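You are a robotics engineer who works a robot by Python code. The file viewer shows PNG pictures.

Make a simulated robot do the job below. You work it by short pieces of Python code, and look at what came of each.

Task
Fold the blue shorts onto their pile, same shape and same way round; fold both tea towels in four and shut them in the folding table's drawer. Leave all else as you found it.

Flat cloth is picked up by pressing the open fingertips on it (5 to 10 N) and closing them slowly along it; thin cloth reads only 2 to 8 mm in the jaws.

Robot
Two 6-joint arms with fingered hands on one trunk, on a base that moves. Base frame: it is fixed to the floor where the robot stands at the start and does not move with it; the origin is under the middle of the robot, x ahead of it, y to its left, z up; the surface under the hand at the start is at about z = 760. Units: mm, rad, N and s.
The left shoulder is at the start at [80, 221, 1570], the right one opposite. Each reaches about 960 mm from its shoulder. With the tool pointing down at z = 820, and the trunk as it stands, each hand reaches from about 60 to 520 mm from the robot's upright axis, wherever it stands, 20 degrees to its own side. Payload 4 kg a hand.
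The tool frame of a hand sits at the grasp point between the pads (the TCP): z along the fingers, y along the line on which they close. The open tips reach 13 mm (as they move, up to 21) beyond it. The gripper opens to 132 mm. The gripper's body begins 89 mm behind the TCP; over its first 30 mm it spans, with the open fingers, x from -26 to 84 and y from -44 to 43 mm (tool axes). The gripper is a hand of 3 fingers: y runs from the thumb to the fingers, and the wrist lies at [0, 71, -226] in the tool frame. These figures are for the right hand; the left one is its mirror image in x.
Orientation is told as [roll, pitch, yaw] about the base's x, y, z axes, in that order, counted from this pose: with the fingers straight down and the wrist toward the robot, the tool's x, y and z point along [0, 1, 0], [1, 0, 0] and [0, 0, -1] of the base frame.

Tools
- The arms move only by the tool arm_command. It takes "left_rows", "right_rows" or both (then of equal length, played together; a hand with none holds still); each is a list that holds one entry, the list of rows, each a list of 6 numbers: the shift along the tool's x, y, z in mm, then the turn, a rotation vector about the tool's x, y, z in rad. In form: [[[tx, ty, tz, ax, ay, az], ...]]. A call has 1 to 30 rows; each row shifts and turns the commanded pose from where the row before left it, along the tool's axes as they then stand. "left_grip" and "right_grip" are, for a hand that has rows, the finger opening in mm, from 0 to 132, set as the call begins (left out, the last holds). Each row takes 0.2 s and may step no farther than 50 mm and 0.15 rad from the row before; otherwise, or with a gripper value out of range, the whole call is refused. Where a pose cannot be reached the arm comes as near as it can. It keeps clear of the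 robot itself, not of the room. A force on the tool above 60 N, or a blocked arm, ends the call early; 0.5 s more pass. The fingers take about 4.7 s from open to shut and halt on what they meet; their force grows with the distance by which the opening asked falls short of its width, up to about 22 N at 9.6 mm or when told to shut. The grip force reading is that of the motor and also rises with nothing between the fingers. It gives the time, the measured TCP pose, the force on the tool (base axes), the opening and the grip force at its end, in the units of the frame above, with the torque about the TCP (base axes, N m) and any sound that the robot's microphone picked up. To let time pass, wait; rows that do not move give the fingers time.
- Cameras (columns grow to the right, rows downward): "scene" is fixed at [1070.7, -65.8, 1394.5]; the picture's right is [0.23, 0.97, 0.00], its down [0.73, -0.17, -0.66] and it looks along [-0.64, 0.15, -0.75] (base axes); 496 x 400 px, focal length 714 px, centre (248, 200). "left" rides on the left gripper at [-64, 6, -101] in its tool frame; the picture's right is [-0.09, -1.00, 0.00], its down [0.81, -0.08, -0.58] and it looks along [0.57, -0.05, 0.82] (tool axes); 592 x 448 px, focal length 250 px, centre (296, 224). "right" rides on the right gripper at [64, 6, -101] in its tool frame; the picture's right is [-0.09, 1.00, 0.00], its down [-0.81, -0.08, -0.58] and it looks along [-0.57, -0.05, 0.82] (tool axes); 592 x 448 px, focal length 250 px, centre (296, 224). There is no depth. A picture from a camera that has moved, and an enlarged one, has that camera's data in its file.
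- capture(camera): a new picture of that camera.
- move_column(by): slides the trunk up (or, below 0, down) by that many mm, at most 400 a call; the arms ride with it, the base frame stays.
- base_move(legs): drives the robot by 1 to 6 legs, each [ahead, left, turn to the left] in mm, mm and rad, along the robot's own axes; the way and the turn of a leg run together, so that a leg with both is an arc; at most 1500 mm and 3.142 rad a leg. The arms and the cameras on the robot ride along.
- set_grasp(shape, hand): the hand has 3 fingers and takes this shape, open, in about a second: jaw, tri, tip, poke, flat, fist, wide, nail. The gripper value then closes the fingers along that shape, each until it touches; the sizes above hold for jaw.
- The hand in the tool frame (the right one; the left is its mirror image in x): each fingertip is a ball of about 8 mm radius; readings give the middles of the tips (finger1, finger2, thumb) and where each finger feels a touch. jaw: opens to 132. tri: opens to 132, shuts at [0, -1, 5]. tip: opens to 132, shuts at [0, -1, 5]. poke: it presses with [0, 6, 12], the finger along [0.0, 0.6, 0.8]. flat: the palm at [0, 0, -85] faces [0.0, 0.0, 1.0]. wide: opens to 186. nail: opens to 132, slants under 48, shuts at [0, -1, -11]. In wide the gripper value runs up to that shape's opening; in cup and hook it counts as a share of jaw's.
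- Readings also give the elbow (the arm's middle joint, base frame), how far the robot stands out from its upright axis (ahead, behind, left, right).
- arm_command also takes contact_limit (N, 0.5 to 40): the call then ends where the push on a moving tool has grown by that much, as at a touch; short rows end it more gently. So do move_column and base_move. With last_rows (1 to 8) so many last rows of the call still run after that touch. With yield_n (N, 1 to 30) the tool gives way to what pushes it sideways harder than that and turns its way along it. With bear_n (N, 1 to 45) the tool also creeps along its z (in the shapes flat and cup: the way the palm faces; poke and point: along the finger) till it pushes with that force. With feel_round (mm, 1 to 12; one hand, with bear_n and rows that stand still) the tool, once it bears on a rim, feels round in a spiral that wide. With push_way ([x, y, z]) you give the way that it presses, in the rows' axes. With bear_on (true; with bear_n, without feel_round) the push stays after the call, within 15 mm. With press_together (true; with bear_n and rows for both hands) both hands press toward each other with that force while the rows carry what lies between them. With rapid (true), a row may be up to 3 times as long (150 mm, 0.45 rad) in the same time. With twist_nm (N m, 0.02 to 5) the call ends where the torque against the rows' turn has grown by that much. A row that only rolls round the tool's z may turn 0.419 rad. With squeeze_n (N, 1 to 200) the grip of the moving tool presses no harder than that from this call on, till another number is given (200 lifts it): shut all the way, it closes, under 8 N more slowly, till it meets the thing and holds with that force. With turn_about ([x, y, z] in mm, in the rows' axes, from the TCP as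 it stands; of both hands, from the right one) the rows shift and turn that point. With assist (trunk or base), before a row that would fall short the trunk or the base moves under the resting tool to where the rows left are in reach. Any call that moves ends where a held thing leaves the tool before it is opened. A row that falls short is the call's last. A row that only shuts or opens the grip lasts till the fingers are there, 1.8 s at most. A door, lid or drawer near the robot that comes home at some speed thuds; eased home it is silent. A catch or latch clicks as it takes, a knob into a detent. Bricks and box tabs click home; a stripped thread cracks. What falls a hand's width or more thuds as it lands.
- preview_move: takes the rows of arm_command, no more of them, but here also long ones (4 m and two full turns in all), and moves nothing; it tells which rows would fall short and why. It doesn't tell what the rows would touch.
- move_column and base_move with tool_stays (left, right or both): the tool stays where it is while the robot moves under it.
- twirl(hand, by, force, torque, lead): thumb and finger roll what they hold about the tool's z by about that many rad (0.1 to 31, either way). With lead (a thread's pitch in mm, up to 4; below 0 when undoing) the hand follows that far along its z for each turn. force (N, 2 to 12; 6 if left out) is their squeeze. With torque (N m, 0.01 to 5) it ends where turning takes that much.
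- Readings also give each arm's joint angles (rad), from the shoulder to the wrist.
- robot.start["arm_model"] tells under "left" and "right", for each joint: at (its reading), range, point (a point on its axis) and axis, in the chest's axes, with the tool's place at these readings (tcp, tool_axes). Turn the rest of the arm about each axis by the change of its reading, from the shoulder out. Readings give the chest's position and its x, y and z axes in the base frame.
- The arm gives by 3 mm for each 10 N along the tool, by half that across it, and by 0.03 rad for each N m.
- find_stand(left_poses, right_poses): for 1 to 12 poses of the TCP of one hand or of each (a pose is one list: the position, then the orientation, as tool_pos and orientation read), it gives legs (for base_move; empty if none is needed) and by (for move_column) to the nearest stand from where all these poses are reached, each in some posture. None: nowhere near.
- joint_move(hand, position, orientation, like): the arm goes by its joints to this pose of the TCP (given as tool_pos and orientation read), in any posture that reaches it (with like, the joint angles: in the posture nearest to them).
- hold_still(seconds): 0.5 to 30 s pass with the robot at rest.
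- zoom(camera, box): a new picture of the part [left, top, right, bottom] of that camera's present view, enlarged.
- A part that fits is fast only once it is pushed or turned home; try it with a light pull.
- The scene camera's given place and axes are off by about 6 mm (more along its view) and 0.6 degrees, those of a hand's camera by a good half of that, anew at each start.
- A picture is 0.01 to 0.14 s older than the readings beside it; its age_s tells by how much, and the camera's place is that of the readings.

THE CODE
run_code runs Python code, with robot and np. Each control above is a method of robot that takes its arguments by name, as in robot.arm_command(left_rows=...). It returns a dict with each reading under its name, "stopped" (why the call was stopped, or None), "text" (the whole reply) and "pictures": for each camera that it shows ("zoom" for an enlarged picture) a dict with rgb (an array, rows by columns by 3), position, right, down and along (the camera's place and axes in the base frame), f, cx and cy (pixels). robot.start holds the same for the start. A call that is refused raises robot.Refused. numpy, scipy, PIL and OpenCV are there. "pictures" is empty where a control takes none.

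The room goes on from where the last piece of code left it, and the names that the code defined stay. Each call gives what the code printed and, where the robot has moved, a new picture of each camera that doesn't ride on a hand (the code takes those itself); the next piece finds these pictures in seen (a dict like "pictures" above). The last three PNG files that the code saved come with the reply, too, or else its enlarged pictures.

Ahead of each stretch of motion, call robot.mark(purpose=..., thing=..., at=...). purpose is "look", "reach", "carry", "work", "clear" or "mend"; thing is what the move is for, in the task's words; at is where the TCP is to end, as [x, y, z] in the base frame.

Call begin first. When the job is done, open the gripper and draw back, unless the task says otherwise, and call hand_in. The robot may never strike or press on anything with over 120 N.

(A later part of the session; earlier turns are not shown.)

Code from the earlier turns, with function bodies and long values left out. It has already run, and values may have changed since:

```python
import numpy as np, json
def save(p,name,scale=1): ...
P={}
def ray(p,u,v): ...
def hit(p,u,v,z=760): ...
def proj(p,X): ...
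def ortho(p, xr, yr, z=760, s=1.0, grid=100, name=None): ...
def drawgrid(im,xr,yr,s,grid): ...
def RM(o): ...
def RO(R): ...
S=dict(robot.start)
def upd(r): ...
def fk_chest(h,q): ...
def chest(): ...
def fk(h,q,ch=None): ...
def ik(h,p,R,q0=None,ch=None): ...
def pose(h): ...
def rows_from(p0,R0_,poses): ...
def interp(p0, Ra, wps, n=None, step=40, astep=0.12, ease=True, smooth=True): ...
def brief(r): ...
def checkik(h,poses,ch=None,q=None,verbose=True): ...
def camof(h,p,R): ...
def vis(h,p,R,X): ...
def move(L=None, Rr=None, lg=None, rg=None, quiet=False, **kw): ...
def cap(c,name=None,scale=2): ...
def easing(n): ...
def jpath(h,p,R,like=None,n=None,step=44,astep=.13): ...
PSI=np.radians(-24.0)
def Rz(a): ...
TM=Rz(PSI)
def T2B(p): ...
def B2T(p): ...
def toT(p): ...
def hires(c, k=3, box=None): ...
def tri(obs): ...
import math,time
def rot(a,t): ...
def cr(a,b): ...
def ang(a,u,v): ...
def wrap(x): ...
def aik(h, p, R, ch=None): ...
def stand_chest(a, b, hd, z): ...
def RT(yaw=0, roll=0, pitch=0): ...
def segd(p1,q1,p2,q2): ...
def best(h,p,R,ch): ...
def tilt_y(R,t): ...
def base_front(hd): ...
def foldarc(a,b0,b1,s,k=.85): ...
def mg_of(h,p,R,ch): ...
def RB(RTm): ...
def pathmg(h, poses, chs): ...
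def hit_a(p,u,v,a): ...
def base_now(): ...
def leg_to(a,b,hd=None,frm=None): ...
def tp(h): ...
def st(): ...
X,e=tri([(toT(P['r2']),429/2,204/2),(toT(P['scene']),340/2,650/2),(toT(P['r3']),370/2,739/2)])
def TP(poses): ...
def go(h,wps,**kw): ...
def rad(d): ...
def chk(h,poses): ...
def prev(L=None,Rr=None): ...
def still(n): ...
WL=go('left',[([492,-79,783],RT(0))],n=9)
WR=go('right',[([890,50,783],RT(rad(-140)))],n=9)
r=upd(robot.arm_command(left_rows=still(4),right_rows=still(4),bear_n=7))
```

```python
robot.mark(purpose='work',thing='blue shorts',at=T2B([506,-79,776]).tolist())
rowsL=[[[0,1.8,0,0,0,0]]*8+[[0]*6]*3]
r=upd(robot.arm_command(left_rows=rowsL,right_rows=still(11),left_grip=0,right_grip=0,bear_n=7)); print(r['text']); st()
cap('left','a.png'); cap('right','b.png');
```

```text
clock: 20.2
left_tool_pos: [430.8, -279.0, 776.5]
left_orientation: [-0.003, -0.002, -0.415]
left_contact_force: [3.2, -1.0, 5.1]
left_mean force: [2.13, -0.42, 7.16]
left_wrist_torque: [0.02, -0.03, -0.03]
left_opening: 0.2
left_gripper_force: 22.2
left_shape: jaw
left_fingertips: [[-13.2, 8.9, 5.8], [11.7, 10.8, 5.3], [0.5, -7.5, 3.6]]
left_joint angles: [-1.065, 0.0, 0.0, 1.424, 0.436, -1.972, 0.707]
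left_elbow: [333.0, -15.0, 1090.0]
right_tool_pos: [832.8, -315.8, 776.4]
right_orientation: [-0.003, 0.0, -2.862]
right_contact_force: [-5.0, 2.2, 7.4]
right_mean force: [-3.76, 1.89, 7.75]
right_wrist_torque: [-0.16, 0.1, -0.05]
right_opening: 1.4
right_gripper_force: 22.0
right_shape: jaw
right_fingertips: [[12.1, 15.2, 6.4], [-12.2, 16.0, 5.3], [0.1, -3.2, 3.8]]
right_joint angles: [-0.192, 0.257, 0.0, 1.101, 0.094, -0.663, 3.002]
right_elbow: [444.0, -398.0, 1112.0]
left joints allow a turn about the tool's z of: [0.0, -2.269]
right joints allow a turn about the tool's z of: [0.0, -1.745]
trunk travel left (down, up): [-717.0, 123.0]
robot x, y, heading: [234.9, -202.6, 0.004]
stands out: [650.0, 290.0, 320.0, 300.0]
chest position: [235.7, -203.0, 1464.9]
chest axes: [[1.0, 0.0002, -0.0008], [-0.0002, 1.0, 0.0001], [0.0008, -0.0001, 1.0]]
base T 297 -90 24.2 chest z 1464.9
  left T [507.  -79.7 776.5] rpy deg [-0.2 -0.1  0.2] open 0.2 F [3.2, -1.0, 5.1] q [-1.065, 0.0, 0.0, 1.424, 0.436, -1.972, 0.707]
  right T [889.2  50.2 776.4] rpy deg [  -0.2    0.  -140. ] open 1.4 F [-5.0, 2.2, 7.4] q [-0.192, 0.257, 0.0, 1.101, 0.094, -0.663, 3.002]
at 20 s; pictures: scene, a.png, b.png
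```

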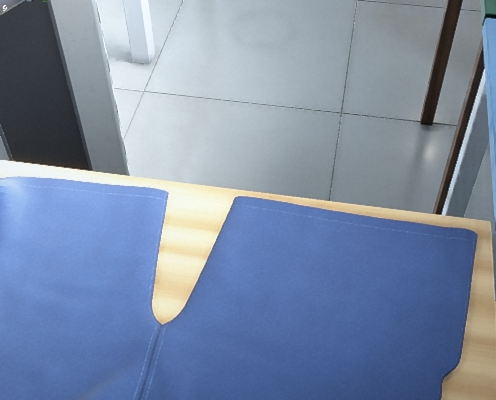

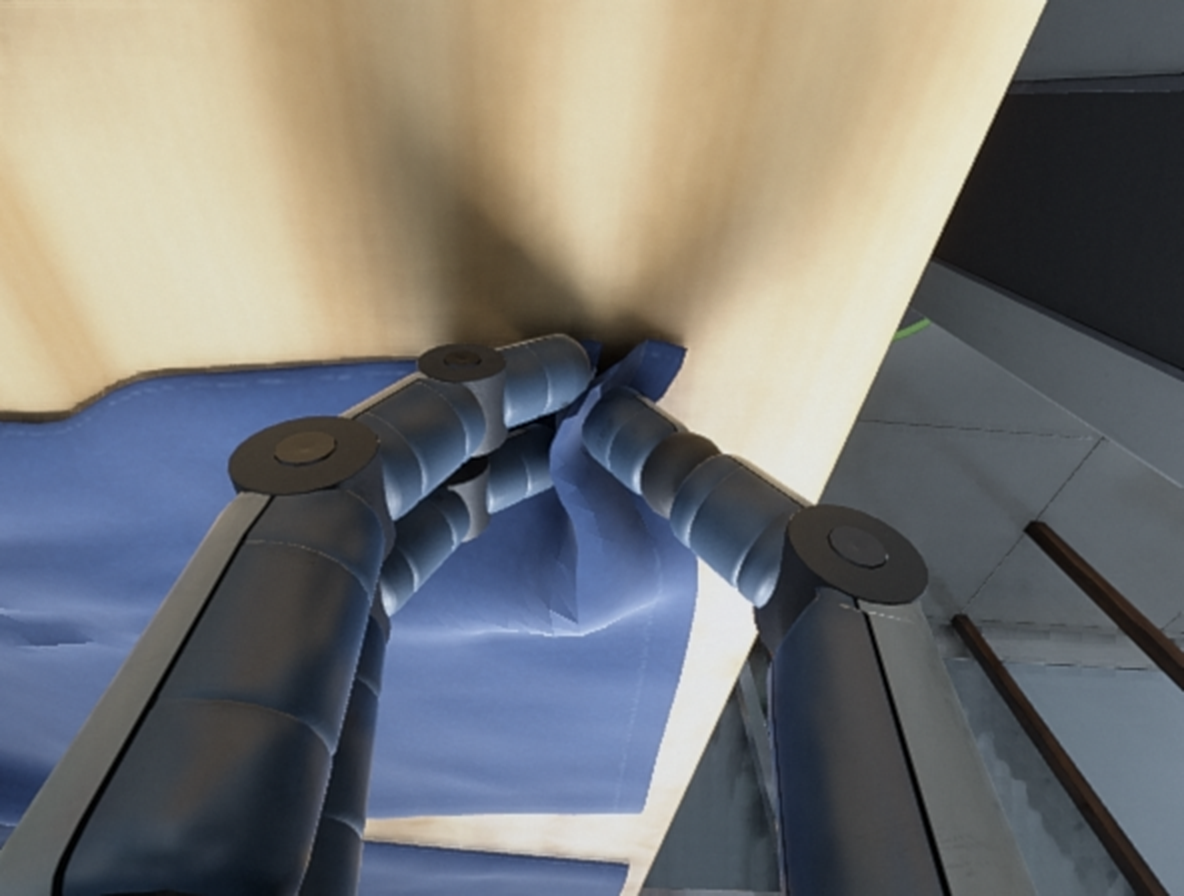

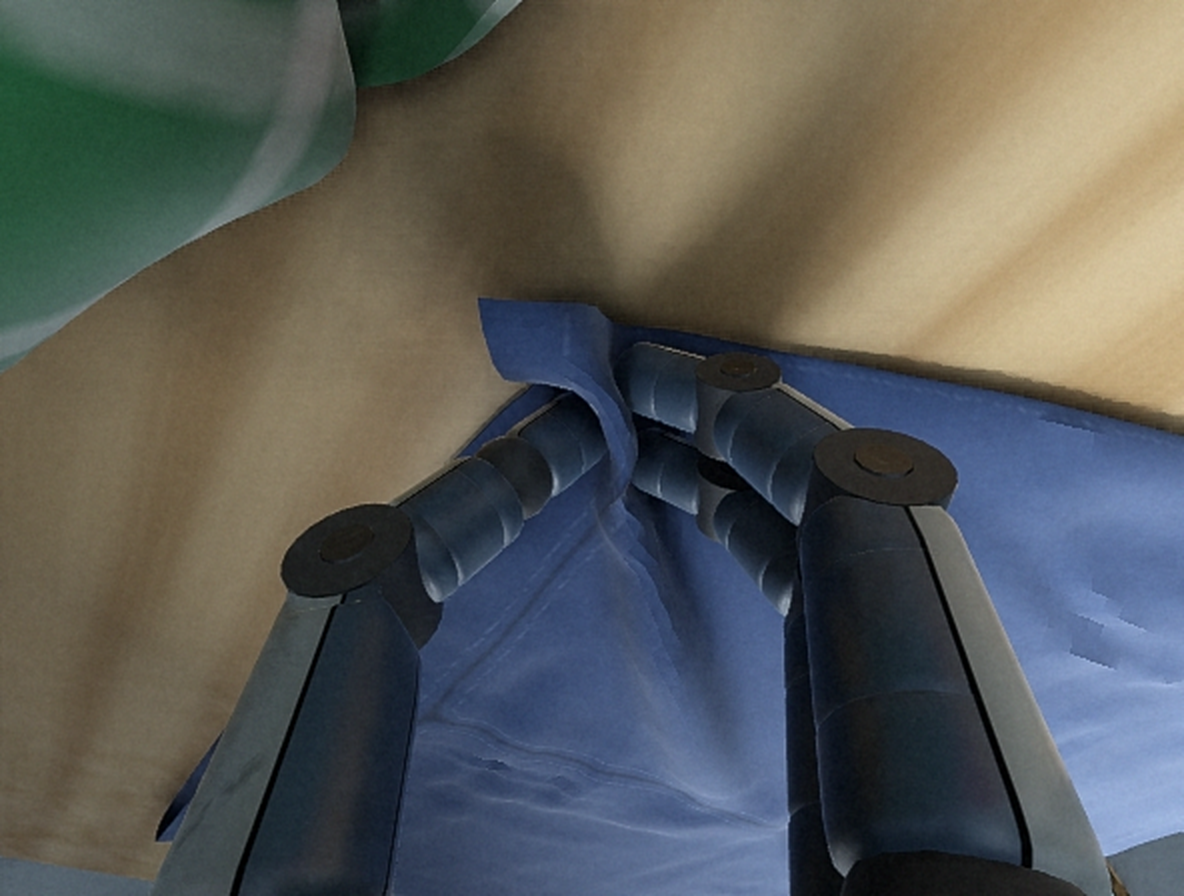

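```python
for stn in[(280,170),(290,180)]:
  ch=stand_chest(*stn,rad(24.2),1465)
  for yaw in[-140,-120,-100]:
    for roll,pt in[(0,0),(0,.3),(.3,0),(.3,.3),(.5,.3),(.5,.5)]:
        s=aik('right',[885,385,785],RT(rad(yaw),roll=-roll,pitch=-pt),ch)
        print(stn,yaw,roll,pt,s[0][0].round(2) if s else None)
  for roll,pt in[(0,0),(.4,0),(.6,0),(.6,.3),(.8,.3)]:
        s=aik('left',[505,518,785],RT(0,roll=-roll,pitch=-pt),ch); print('L',roll,pt,s[0][0].round(2) if s else None)
```

```text
(280, 170) -140 0 0 [-0.3   0.44  0.    0.84 -0.02 -0.59 -3.11]
(280, 170) -140 0 0.3 [-0.39  0.31  0.    0.96 -0.58 -0.41 -2.68]
(280, 170) -140 0.3 0 [-0.39  0.75  0.    0.3  -0.44 -0.6  -2.8 ]
(280, 170) -140 0.3 0.3 [-0.47  0.49  0.    0.69 -0.78 -0.61 -2.62]
(280, 170) -140 0.5 0.3 None
(280, 170) -140 0.5 0.5 None
(280, 170) -120 0 0 [-0.25  0.46  0.    0.81  0.4  -0.65  2.52]
(280, 170) -120 0 0.3 [-0.34  0.31  0.    0.99  0.1  -0.42  2.69]
(280, 170) -120 0.3 0 [-0.35  0.74  0.    0.34 -0.   -0.62  2.81]
(280, 170) -120 0.3 0.3 [-0.43  0.47  0.    0.76 -0.32 -0.58  2.96]
(280, 170) -120 0.5 0.3 None
(280, 170) -120 0.5 0.5 [-0.52  0.55  0.    0.53 -0.8  -0.56 -3.03]
(280, 170) -100 0 0 [-0.21  0.53  0.    0.7   0.67 -0.8   2.01]
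(280, 170) -100 0 0.3 [-0.29  0.33  0.    0.96  0.48 -0.6   2.05]
(280, 170) -100 0.3 0 None
(280, 170) -100 0.3 0.3 [-0.39  0.5   0.    0.74  0.06 -0.7   2.36]
(280, 170) -100 0.5 0.3 None
(280, 170) -100 0.5 0.5 [-0.49  0.56  0.    0.56 -0.36 -0.63  2.58]
L 0 0 [-0.07 -0.11  0.    1.56 -0.26 -2.11 -0.4 ]
L 0.4 0 [ 0.15  0.01  0.    1.38 -0.12 -2.17 -0.75]
L 0.6 0 [ 0.23  0.09  0.    1.21 -0.06 -2.2  -0.89]
L 0.6 0.3 [ 0.37 -0.05  0.    1.41  0.1  -2.06 -0.9 ]
L 0.8 0.3 [ 0.44  0.06  0.    1.19  0.16 -2.11 -1.01]
(290, 180) -140 0 0 [-0.29  0.39  0.    0.92 -0.02 -0.62 -3.11]
(290, 180) -140 0 0.3 [-0.39  0.26  0.    1.04 -0.55 -0.43 -2.7 ]
(290, 180) -140 0.3 0 [-0.39  0.61  0.    0.57 -0.37 -0.72 -2.89]
(290, 180) -140 0.3 0.3 [-0.47  0.42  0.    0.8  -0.74 -0.64 -2.67]
(290, 180) -140 0.5 0.3 [-0.52  0.64  0.    0.39 -0.95 -0.69 -2.53]
(290, 180) -140 0.5 0.5 [-0.56  0.52  0.    0.53 -1.2  -0.67 -2.39]
(290, 180) -120 0 0 [-0.25  0.41  0.    0.9   0.39 -0.68  2.54]
(290, 180) -120 0 0.3 [-0.33  0.26  0.    1.06  0.09 -0.44  2.69]
(290, 180) -120 0.3 0 [-0.34  0.61  0.    0.59 -0.   -0.74  2.81]
(290, 180) -120 0.3 0.3 [-0.43  0.41  0.    0.86 -0.3  -0.62  2.94]
(290, 180) -120 0.5 0.3 [-0.48  0.59  0.    0.54 -0.51 -0.67  3.07]
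(290, 180) -120 0.5 0.5 [-0.53  0.47  0.    0.67 -0.74 -0.61 -3.1 ]
(290, 180) -100 0 0 [-0.21  0.46  0.    0.81  0.64 -0.84  2.04]
(290, 180) -100 0 0.3 [-0.29  0.29  0.    1.04  0.47 -0.62  2.06]
(290, 180) -100 0.3 0 [-0.31  0.68  0.    0.45  0.29 -0.81  2.29]
(290, 180) -100 0.3 0.3 [-0.39  0.44  0.    0.84  0.05 -0.74  2.36]
(290, 180) -100 0.5 0.3 [-0.44  0.62  0.    0.51 -0.16 -0.74  2.51]
(290, 180) -100 0.5 0.5 [-0.49  0.48  0.    0.7  -0.34 -0.69  2.55]
L 0 0 [-0.09 -0.14  0.    1.59 -0.24 -2.11 -0.38]
L 0.4 0 [ 0.14 -0.03  0.    1.42 -0.11 -2.18 -0.74]
L 0.6 0 [ 0.23  0.05  0.    1.26 -0.06 -2.2  -0.89]
L 0.6 0.3 [ 0.37 -0.09  0.    1.45  0.1  -2.06 -0.9 ]
L 0.8 0.3 [ 0.44  0.02  0.    1.24  0.16 -2.12 -1.01]
at 20 s; pictures: none, as the robot has not moved
```

```python
WL=go('left',[([507,-72,830],RT(0,pitch=-.14,roll=-.05)),([507,-20,930],RT(rad(-5),pitch=-.42,roll=-.2)),([507,80,990],RT(rad(-10),pitch=-.6,roll=-.4))],n=14)
WR=go('right',[([888,53,803],RT(rad(-137))),([886,68,845],RT(rad(-128),roll=-.08)),([884,92,872],RT(rad(-120),roll=-.18,pitch=-.05))],n=14)
chk('left',WL);chk('right',WR)
print([round(np.linalg.norm(a[0]-b[0])) for a,b in zip(WL,WR)])
print(prev(WL,WR))
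```

```text
left 14 rows, min margin -0.02 max joint step 0.15
right 14 rows, min margin 0.02 max joint step 0.04
[403, 403, 402, 401, 400, 400, 399, 398, 397, 397, 396, 395, 395, 395]
True
at 20 s; pictures: scene
```

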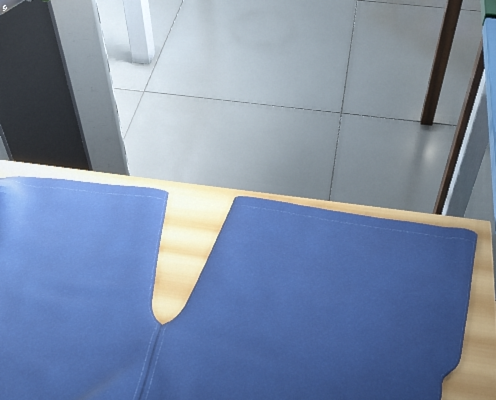

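```python
robot.mark(purpose='work',thing='blue shorts',at=T2B([507,80,990]).tolist())
r=move(L=WL,Rr=WR,quiet=True); print(r['stopped']); st()
P['l4']=cap('left','a.png'); P['r4']=cap('right','b.png');
```

```text
None
base T 297 -90 24.2 chest z 1464.9
  left T [507.5  80.9 987.9] rpy deg [-20.8 -35.3   3.7] open 0.0 F [2.6, -2.0, 0.2] q [-0.347, -0.599, 0.0, 2.477, 0.3, -1.979, -0.126]
  right T [884.3  92.5 869.2] rpy deg [   7.7   -7.6 -120.4] open 1.0 F [-0.1, 0.9, -0.2] q [-0.302, 0.332, 0.0, 1.286, 0.084, -1.044, 2.744]
at 25 s; pictures: scene, a.png, b.png
```

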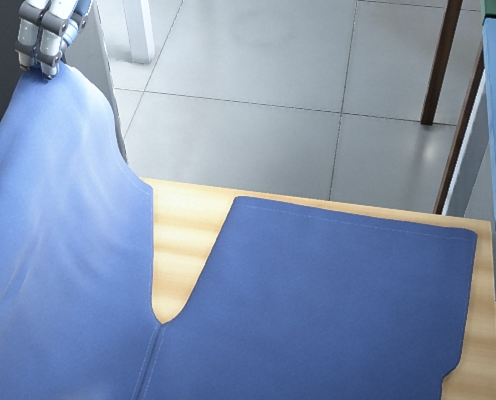

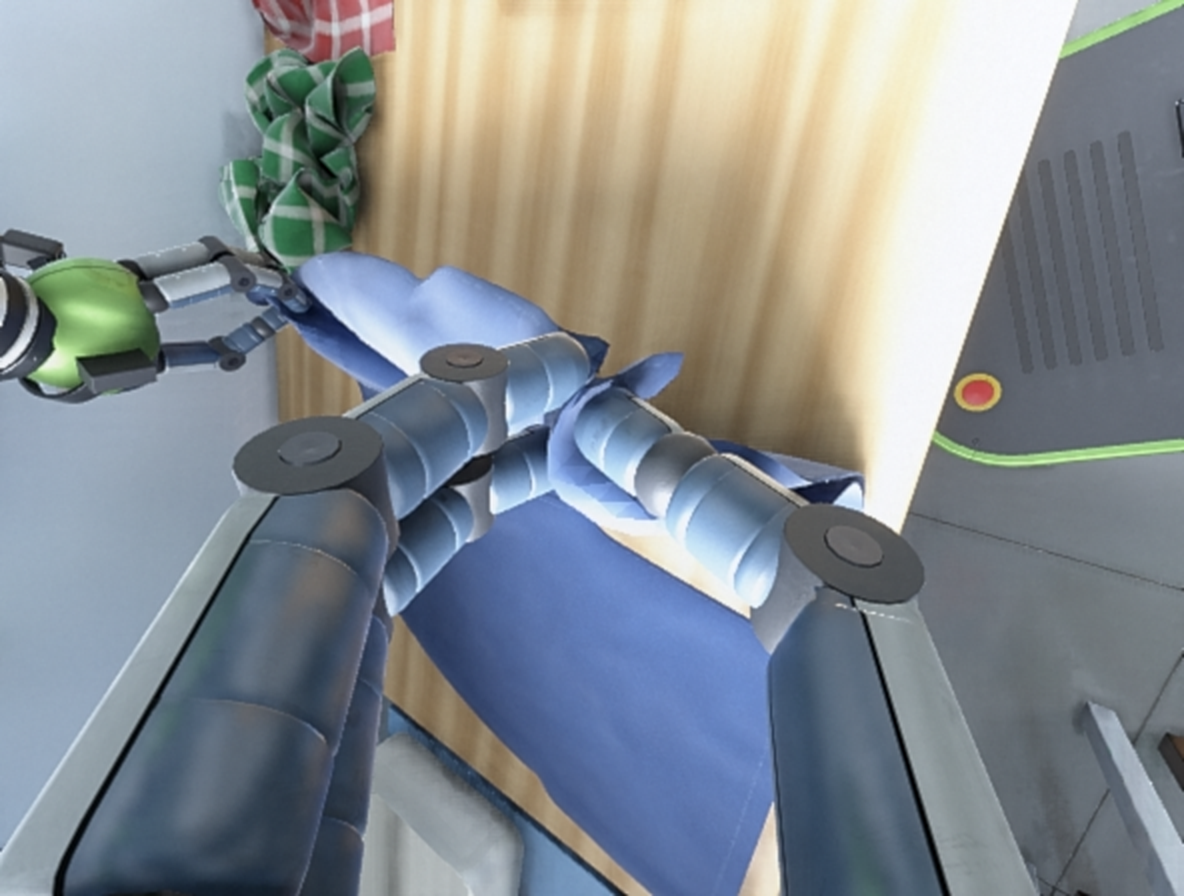

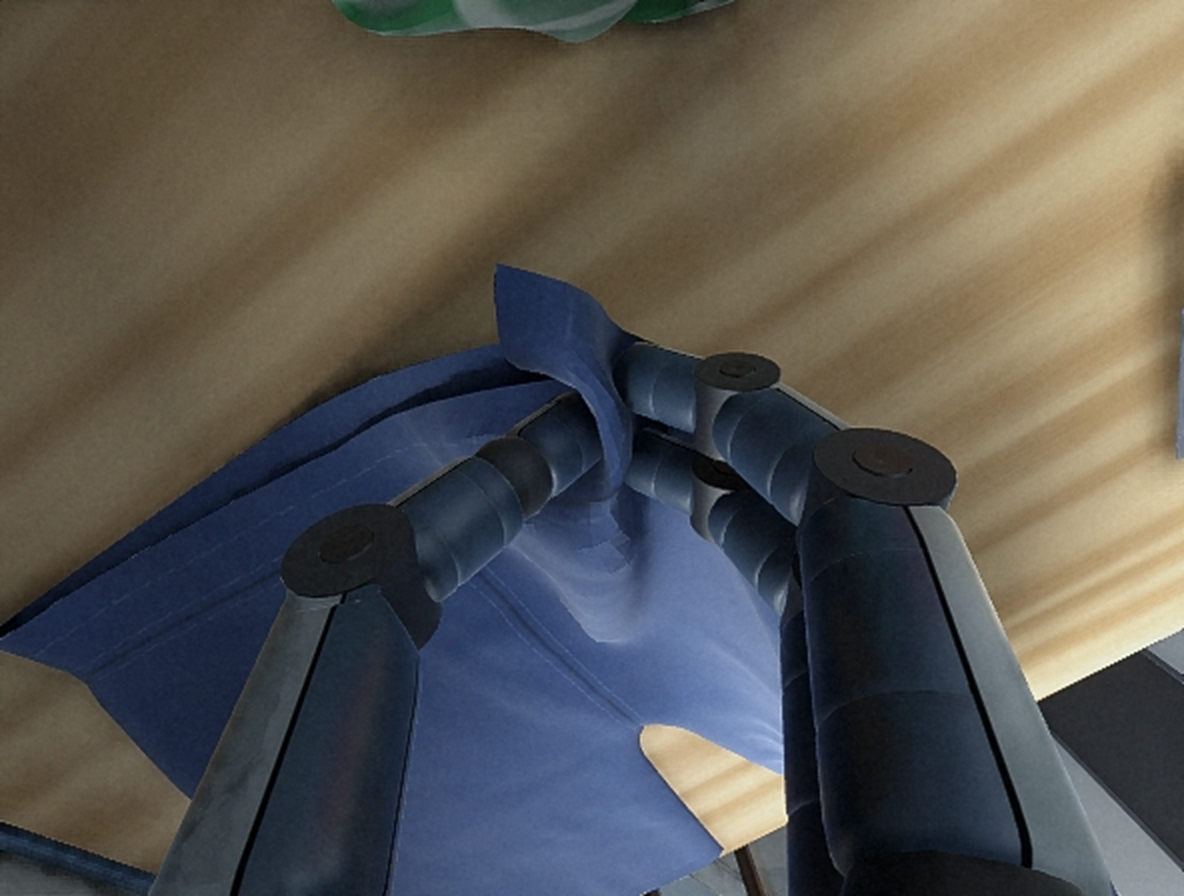

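```python
p=toT(P['r4'])
for nm,(u,v) in dict(waistL=(0,643),seamL=(88,682),crotch=(645,728),innerL=(725,850)).items(): print(nm,hit(p,u/2,v/2,768).round())
p=toT(seen['scene']); p0=toT(P['scene'])
print('hemL shift',hit(p,476,232,768)-hit(p0,478,224,768), hit(p0,478,224,768))
robot.mark(purpose='work',thing='blue shorts',at=T2B([495,340,990]).tolist())
r=upd(robot.base_move(legs=[leg_to(290,165)])); print(r['stopped']); st()
P['l5']=cap('left','a.png'); P['r5']=cap('right','b.png');
```

```text
waistL [930. 409. 768.]
seamL [888. 406. 768.]
crotch [635. 211. 768.]
innerL [447. 251. 768.]
hemL shift [12.25129332 -2.45211424  0.        ] [453.93852264 535.74765104 768.        ]
None
base T 289 169 23.7 chest z 1464.9
  left T [500.2 340.4 988.1] rpy deg [-20.9 -35.3   3.7] open 0.0 F [3.0, -2.0, -0.1] q [-0.349, -0.599, 0.0, 2.478, 0.3, -1.981, -0.124]
  right T [878.3 351.6 869. ] rpy deg [   7.8   -7.6 -120.4] open 1.0 F [-0.8, 1.3, 0.0] q [-0.3, 0.333, 0.0, 1.285, 0.084, -1.042, 2.742]
at 28 s; pictures: scene, a.png, b.png
```

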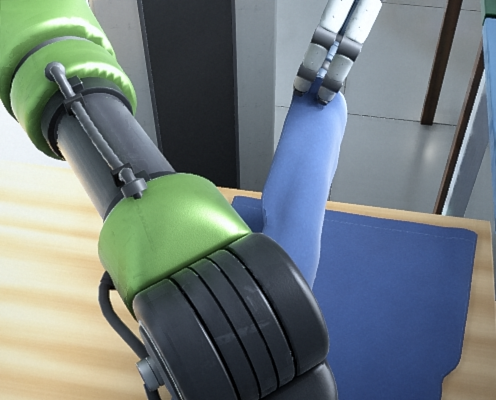

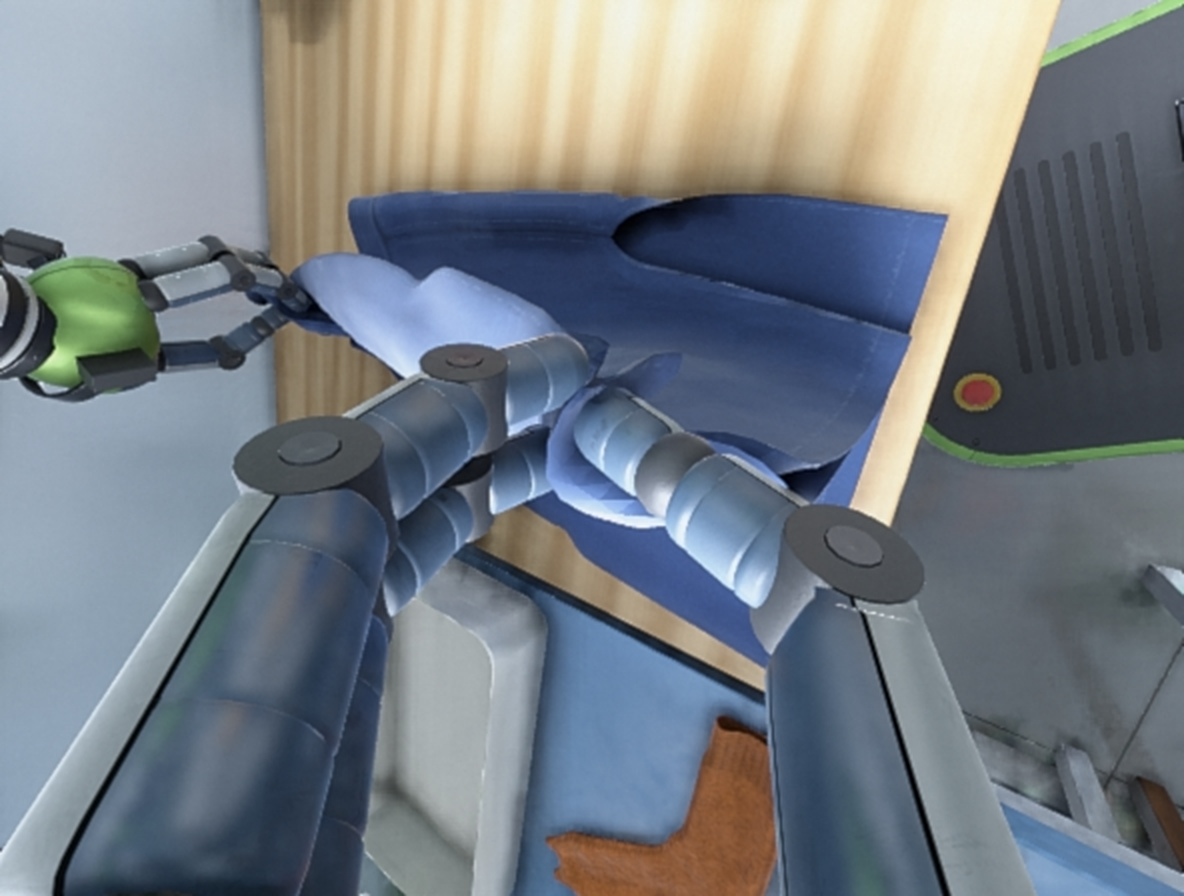

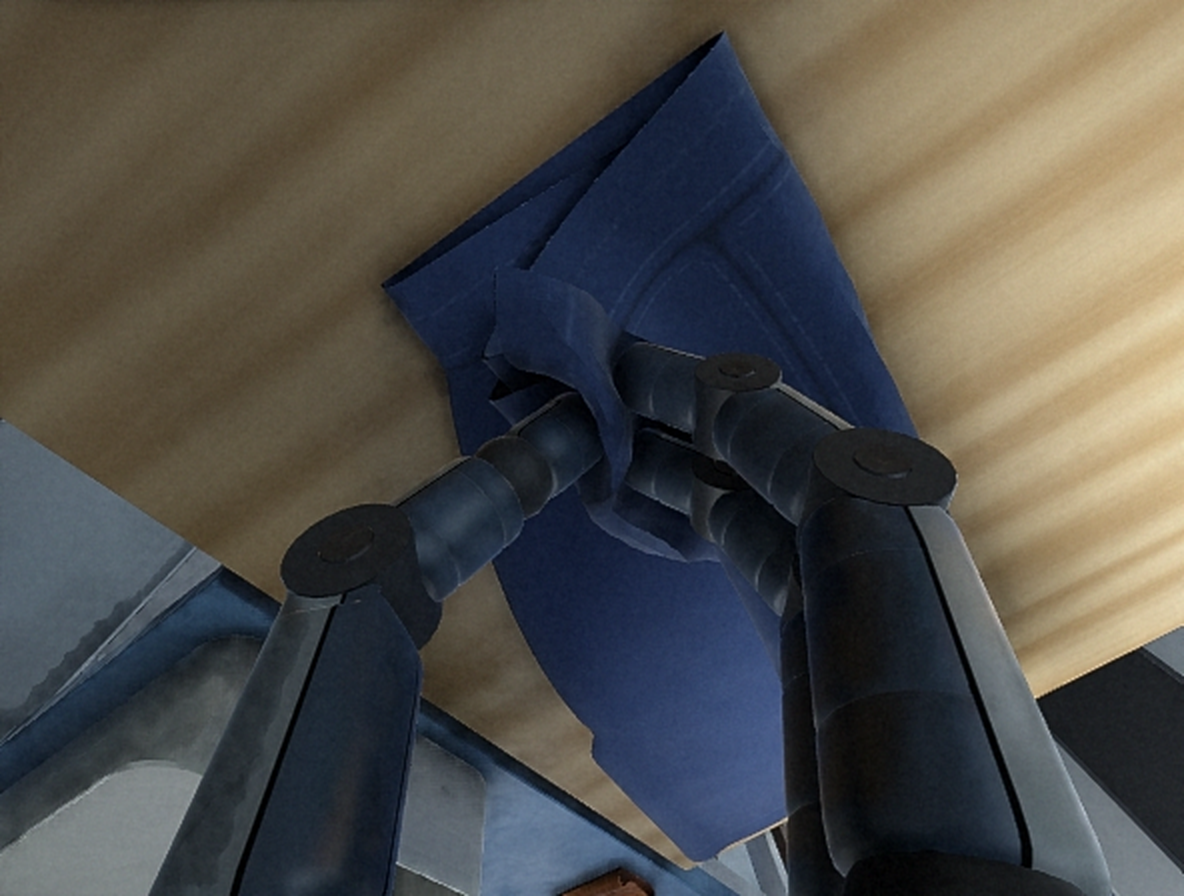

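```python
ortho(toT(P['l5']),(400,1000),(120,600),z=772,s=1.8,grid=20,name='a.png');
ortho(toT(P['r5']),(700,1000),(140,480),z=772,s=3,grid=20,name='b.png');
for nm,a,b in[('fold corner',(352,200),(723,33)),('back seam',(385,228),(712,238))]:
    print(nm,tri([(toT(P['l5']),a[0]/2,a[1]/2),(toT(P['r5']),b[0]/2,b[1]/2)]))
z=robot.zoom(camera='left',box=[120,70,340,236])['pictures']['zoom']; save(z,'c.png',2)
```

```text
fold corner (array([924.95784047, 251.14128474, 786.57852313]), [0.7, 0.7])
back seam (array([874.43646494, 278.19506854, 784.73095649]), [5.3, 5.3])
at 28 s; pictures: a.png, b.png, c.png
```

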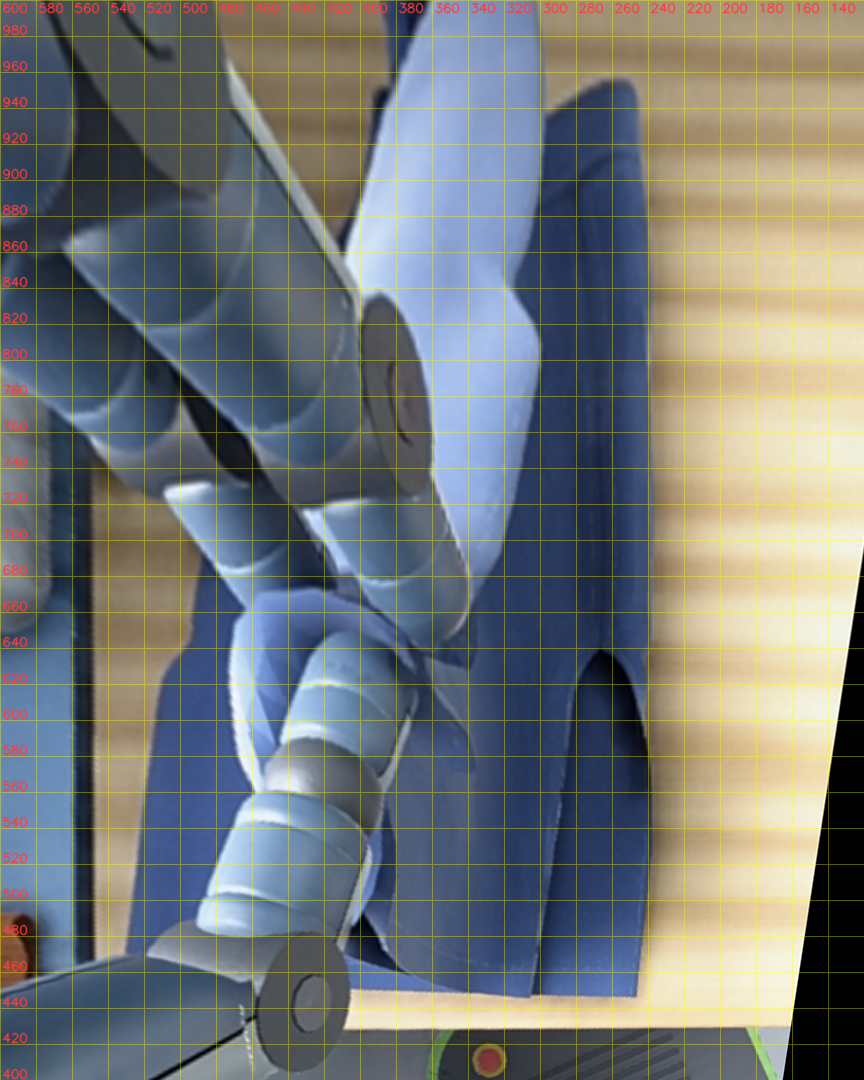

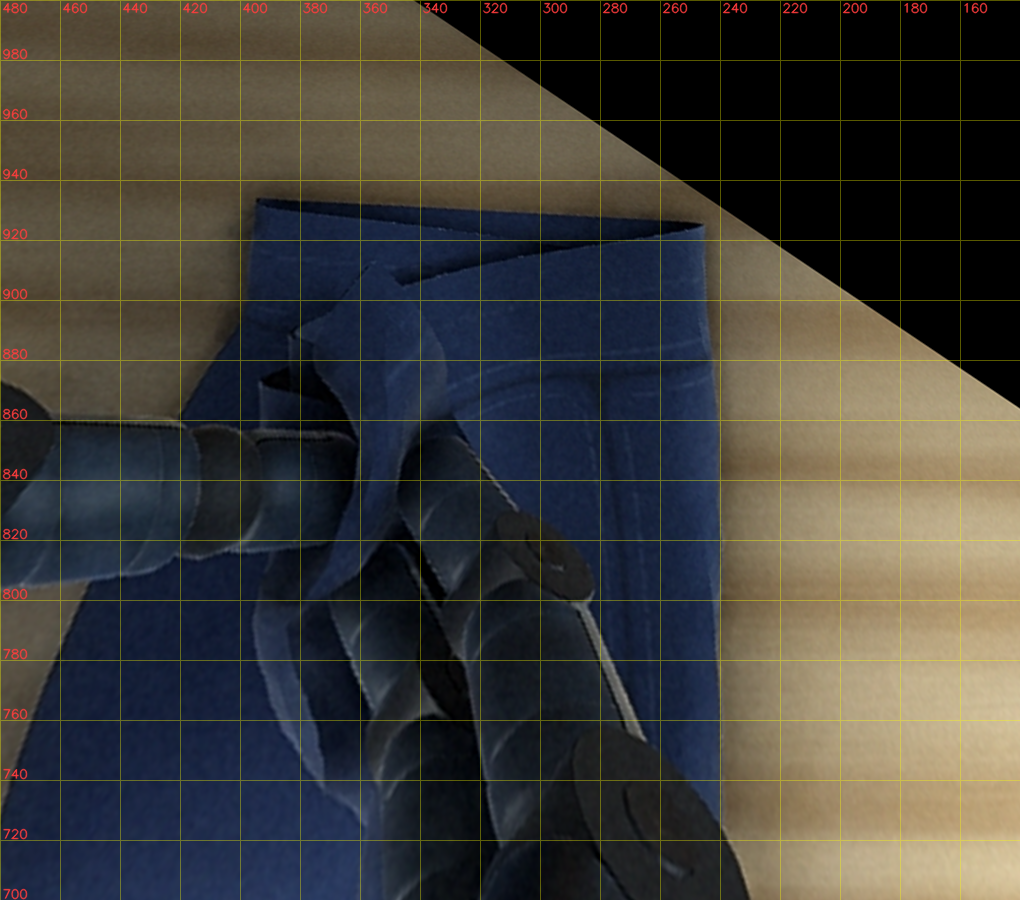

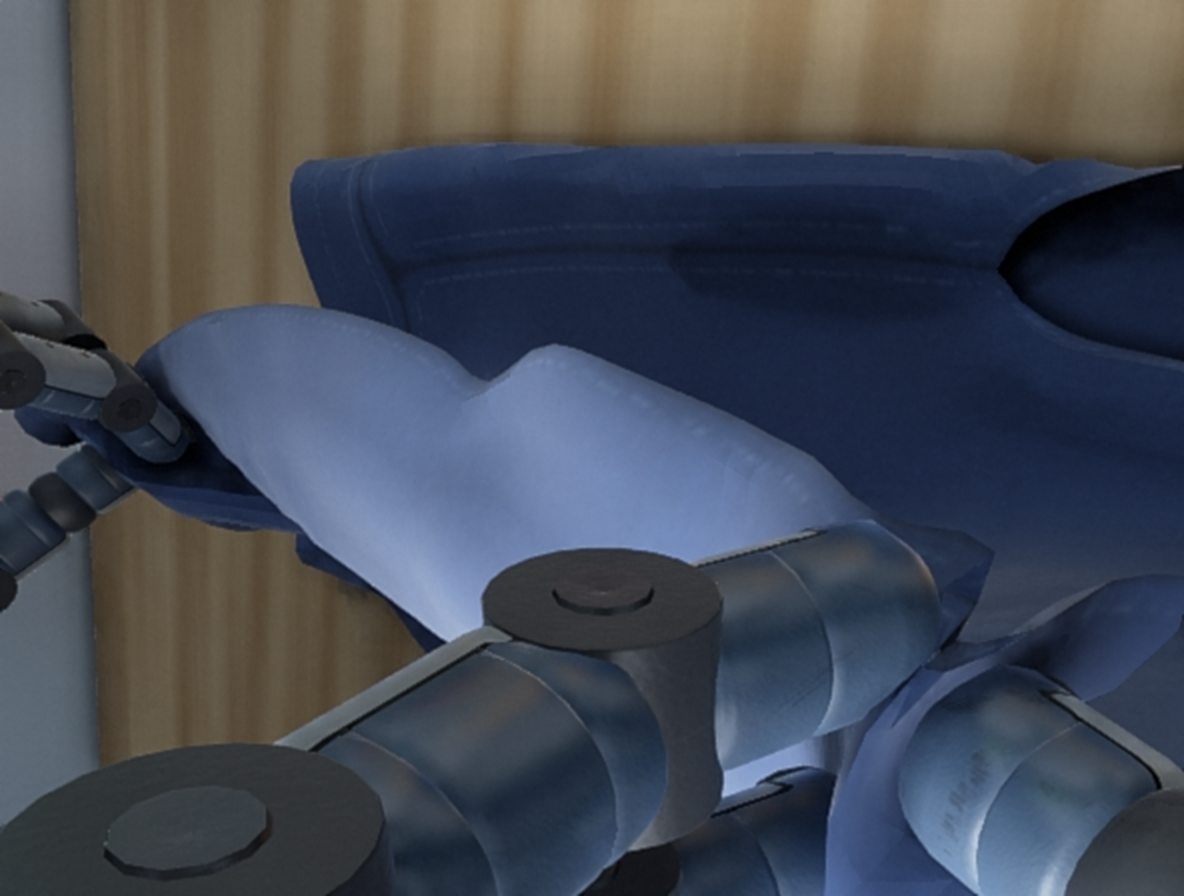

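```python
def scan(h,p,yaws,rolls,pitches,ch=None,thr=.03):
    for yaw in yaws:
        s=''
        for ro in rolls:
            for pt in pitches:
                o=aik(h,T2B(p),TM@RT(rad(yaw),roll=ro,pitch=pt),ch)
                if o and o[0][1]>thr: s+=f' ({ro},{pt}):{o[0][1]:.2f}/q7 {o[0][0][6]:.1f}'
        print(h,p,'yaw',yaw,s)
for p in[[505,270,1040],[505,205,1030],[505,350,920],[505,505,790]]:
    scan('left',p,[-10,-30],[-.3,-.6],[-.3,-.5,-.7,-.9])
for p in[[890,245,965],[890,185,925],[892,355,790]]:
    scan('right',p,[-120],[-.2,-.4,-.6],[0,-.25])
```

```text
left [505, 270, 1040] yaw -10 
left [505, 270, 1040] yaw -30 
left [505, 205, 1030] yaw -10  (-0.3,-0.7):0.06/q7 0.7 (-0.3,-0.9):0.09/q7 0.9 (-0.6,-0.5):0.04/q7 0.4 (-0.6,-0.7):0.06/q7 0.5 (-0.6,-0.9):0.07/q7 0.7
left [505, 205, 1030] yaw -30  (-0.3,-0.9):0.10/q7 0.6 (-0.6,-0.7):0.06/q7 0.3 (-0.6,-0.9):0.07/q7 0.6
left [505, 350, 920] yaw -10  (-0.3,-0.5):0.07/q7 -0.1 (-0.3,-0.7):0.26/q7 -0.1 (-0.3,-0.9):0.28/q7 -0.0 (-0.6,-0.7):0.25/q7 -0.5 (-0.6,-0.9):0.36/q7 -0.5
left [505, 350, 920] yaw -30  (-0.3,-0.5):0.13/q7 -0.3 (-0.3,-0.7):0.25/q7 -0.2 (-0.3,-0.9):0.28/q7 0.0 (-0.6,-0.5):0.13/q7 -0.7 (-0.6,-0.7):0.31/q7 -0.6 (-0.6,-0.9):0.33/q7 -0.6
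left [505, 505, 790] yaw -10  (-0.3,-0.3):0.12/q7 -0.8 (-0.3,-0.5):0.31/q7 -0.9 (-0.3,-0.7):0.50/q7 -1.0 (-0.3,-0.9):0.67/q7 -1.1 (-0.6,-0.5):0.13/q7 -1.1 (-0.6,-0.7):0.27/q7 -1.1 (-0.6,-0.9):0.40/q7 -1.2
left [505, 505, 790] yaw -30  (-0.3,-0.3):0.29/q7 -1.1 (-0.3,-0.5):0.50/q7 -1.1 (-0.3,-0.7):0.68/q7 -1.2 (-0.3,-0.9):0.62/q7 -1.3 (-0.6,-0.3):0.18/q7 -1.3 (-0.6,-0.5):0.32/q7 -1.3 (-0.6,-0.7):0.48/q7 -1.4 (-0.6,-0.9):0.62/q7 -1.5
right [890, 245, 965] yaw -120  (-0.2,0):0.41/q7 2.6 (-0.2,-0.25):0.47/q7 2.5 (-0.4,0):0.38/q7 2.6 (-0.4,-0.25):0.45/q7 2.6 (-0.6,0):0.36/q7 2.6 (-0.6,-0.25):0.44/q7 2.6
right [890, 185, 925] yaw -120  (-0.2,0):0.54/q7 2.5 (-0.2,-0.25):0.62/q7 2.4 (-0.4,0):0.48/q7 2.5 (-0.4,-0.25):0.56/q7 2.4 (-0.6,0):0.44/q7 2.6 (-0.6,-0.25):0.52/q7 2.5
right [892, 355, 790] yaw -120  (-0.2,0):0.32/q7 2.7 (-0.2,-0.25):0.24/q7 2.8 (-0.4,0):0.16/q7 2.8 (-0.4,-0.25):0.11/q7 2.9
at 28 s; pictures: none, as the robot has not moved
```

```python
WL=go('left',[([508,285,1003],RT(rad(-12),pitch=-.66,roll=-.45)),([512,235,1025],RT(rad(-12),pitch=-.7,roll=-.5)),([512,180,1020],RT(rad(-12),pitch=-.7,roll=-.5))],n=16)
WR=go('right',[([884,298,922],RT(rad(-120),roll=-.3,pitch=-.05)),([888,240,962],RT(rad(-120),roll=-.4,pitch=-.05)),([890,182,920],RT(rad(-120),roll=-.45,pitch=-.05))],n=16)
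chk('left',WL);chk('right',WR)
print([round(np.linalg.norm(a[0]-b[0])) for a,b in zip(WL,WR)])
if prev(WL,WR):
    robot.mark(purpose='mend',thing='blue shorts',at=T2B([890,182,920]).tolist())
    r=move(L=WL,Rr=WR,quiet=True); print(r['stopped']); st()
    P['l6']=cap('left','a.png'); P['r6']=cap('right','b.png');
```

```text
left 16 rows, min margin 0.03 max joint step 0.06
right 16 rows, min margin 0.27 max joint step 0.05
[395, 393, 390, 388, 386, 385, 383, 382, 381, 381, 382, 383, 384, 387, 389, 391]
None
base T 289 169 23.7 chest z 1464.9
  left T [ 512.3  177.9 1020.4] rpy deg [-27.5 -40.6   8.7] open 0.0 F [3.2, -1.2, 0.6] q [-1.162, -0.449, 0.0, 2.449, 0.262, -1.735, 0.66]
  right T [889.7 180.6 919.4] rpy deg [  15.9  -20.4 -122.3] open 1.0 F [-0.5, 1.3, 0.0] q [-0.099, 0.183, 0.0, 1.628, -0.023, -1.396, 2.51]
at 32 s; pictures: scene, a.png, b.png
```

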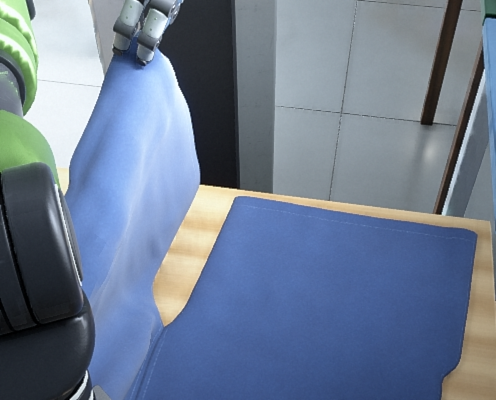

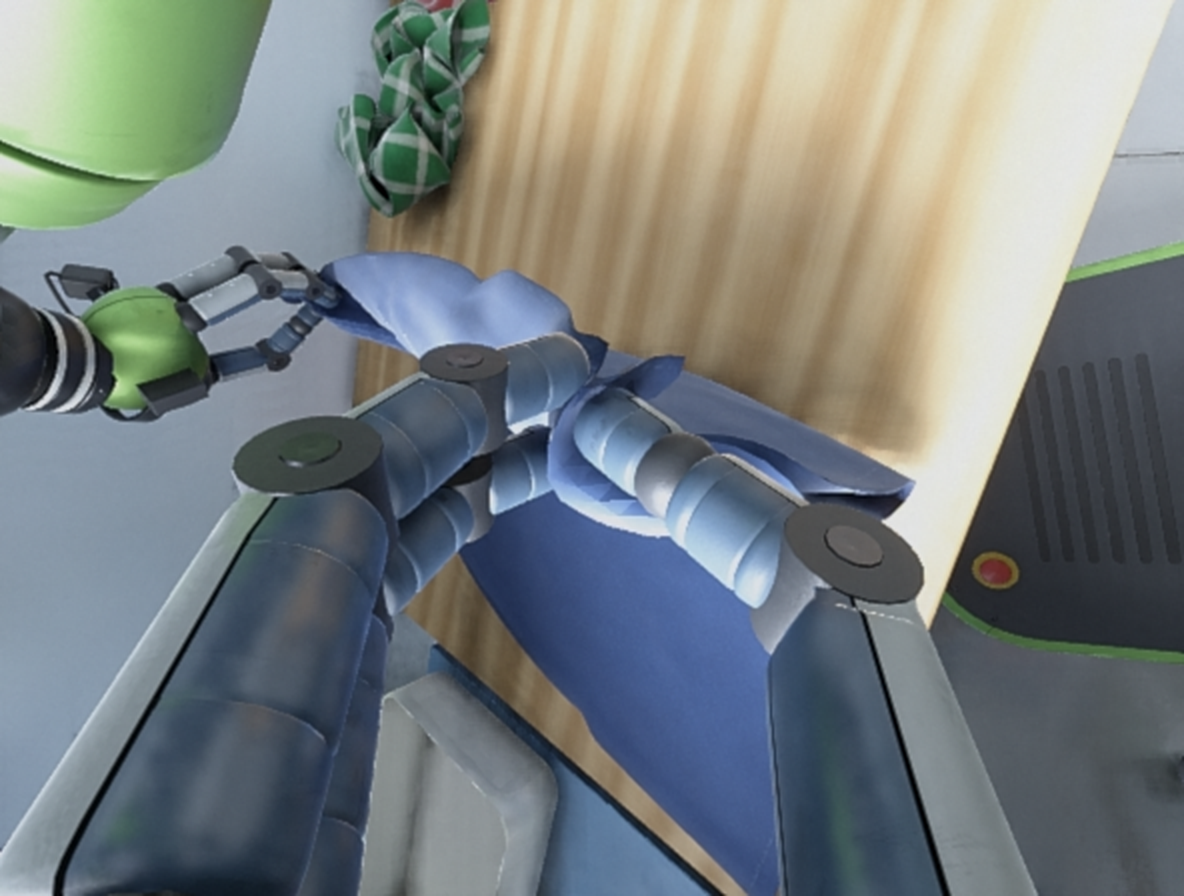

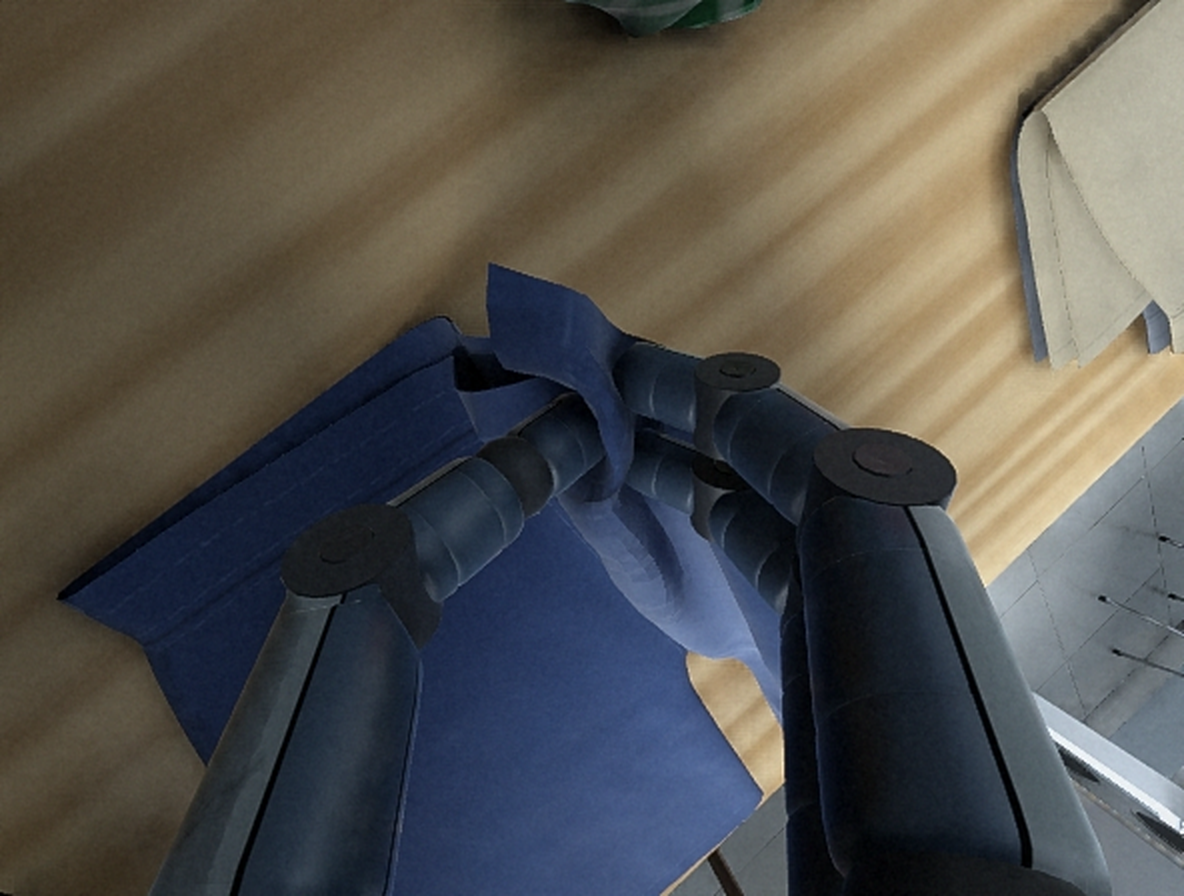

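```python
p=toT(P['r6'])
for nm,(u,v) in dict(waistL=(58,599),seamL=(143,645),crotch=(690,655),innerL=(763,797),bend=(447,318)).items(): print(nm,hit(p,u/2,v/2,768).round())
WL=go('left',[([510,245,990],RT(rad(-12),pitch=-.68,roll=-.52)),([508,415,860],RT(rad(-15),pitch=-.6,roll=-.6))],n=12)
WR=go('right',[([890,225,890],RT(rad(-120),roll=-.48,pitch=-.08)),([892,300,822],RT(rad(-120),roll=-.5,pitch=-.12))],n=12)
chk('left',WL);chk('right',WR)
print([round(np.linalg.norm(a[0]-b[0])) for a,b in zip(WL,WR)])
if prev(WL,WR):
    robot.mark(purpose='work',thing='blue shorts',at=T2B([892,355,790]).tolist())
    r=move(L=WL,Rr=WR,quiet=True); print(r['stopped']); st()
    P['l7']=cap('left','a.png'); P['r7']=cap('right','b.png');
    ortho(toT(P['r7']),(700,1000),(140,480),z=772,s=3,grid=20,name='c.png');
```

```text
waistL [933. 402. 768.]
seamL [893. 402. 768.]
crotch [636. 215. 768.]
innerL [448. 255. 768.]
bend [918. 187. 768.]
left 12 rows, min margin 0.12 max joint step 0.17
right 12 rows, min margin 0.23 max joint step 0.07
[391, 391, 392, 392, 393, 394, 395, 397, 398, 400, 402, 403]
None
base T 289 169 23.7 chest z 1465.0
  left T [507.7 415.7 859.4] rpy deg [-32.4 -36.9   7.2] open 0.0 F [4.5, -4.0, 1.4] q [0.241, -0.471, 0.0, 1.981, 0.304, -1.833, -0.86]
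  right T [890.5 301.2 822.1] rpy deg [  20.6  -21.6 -122.2] open 1.0 F [-2.6, 2.1, 0.4] q [-0.335, 0.407, 0.0, 1.011, -0.209, -1.016, 2.773]
at 36 s; pictures: scene, a.png, b.png, c.png
```

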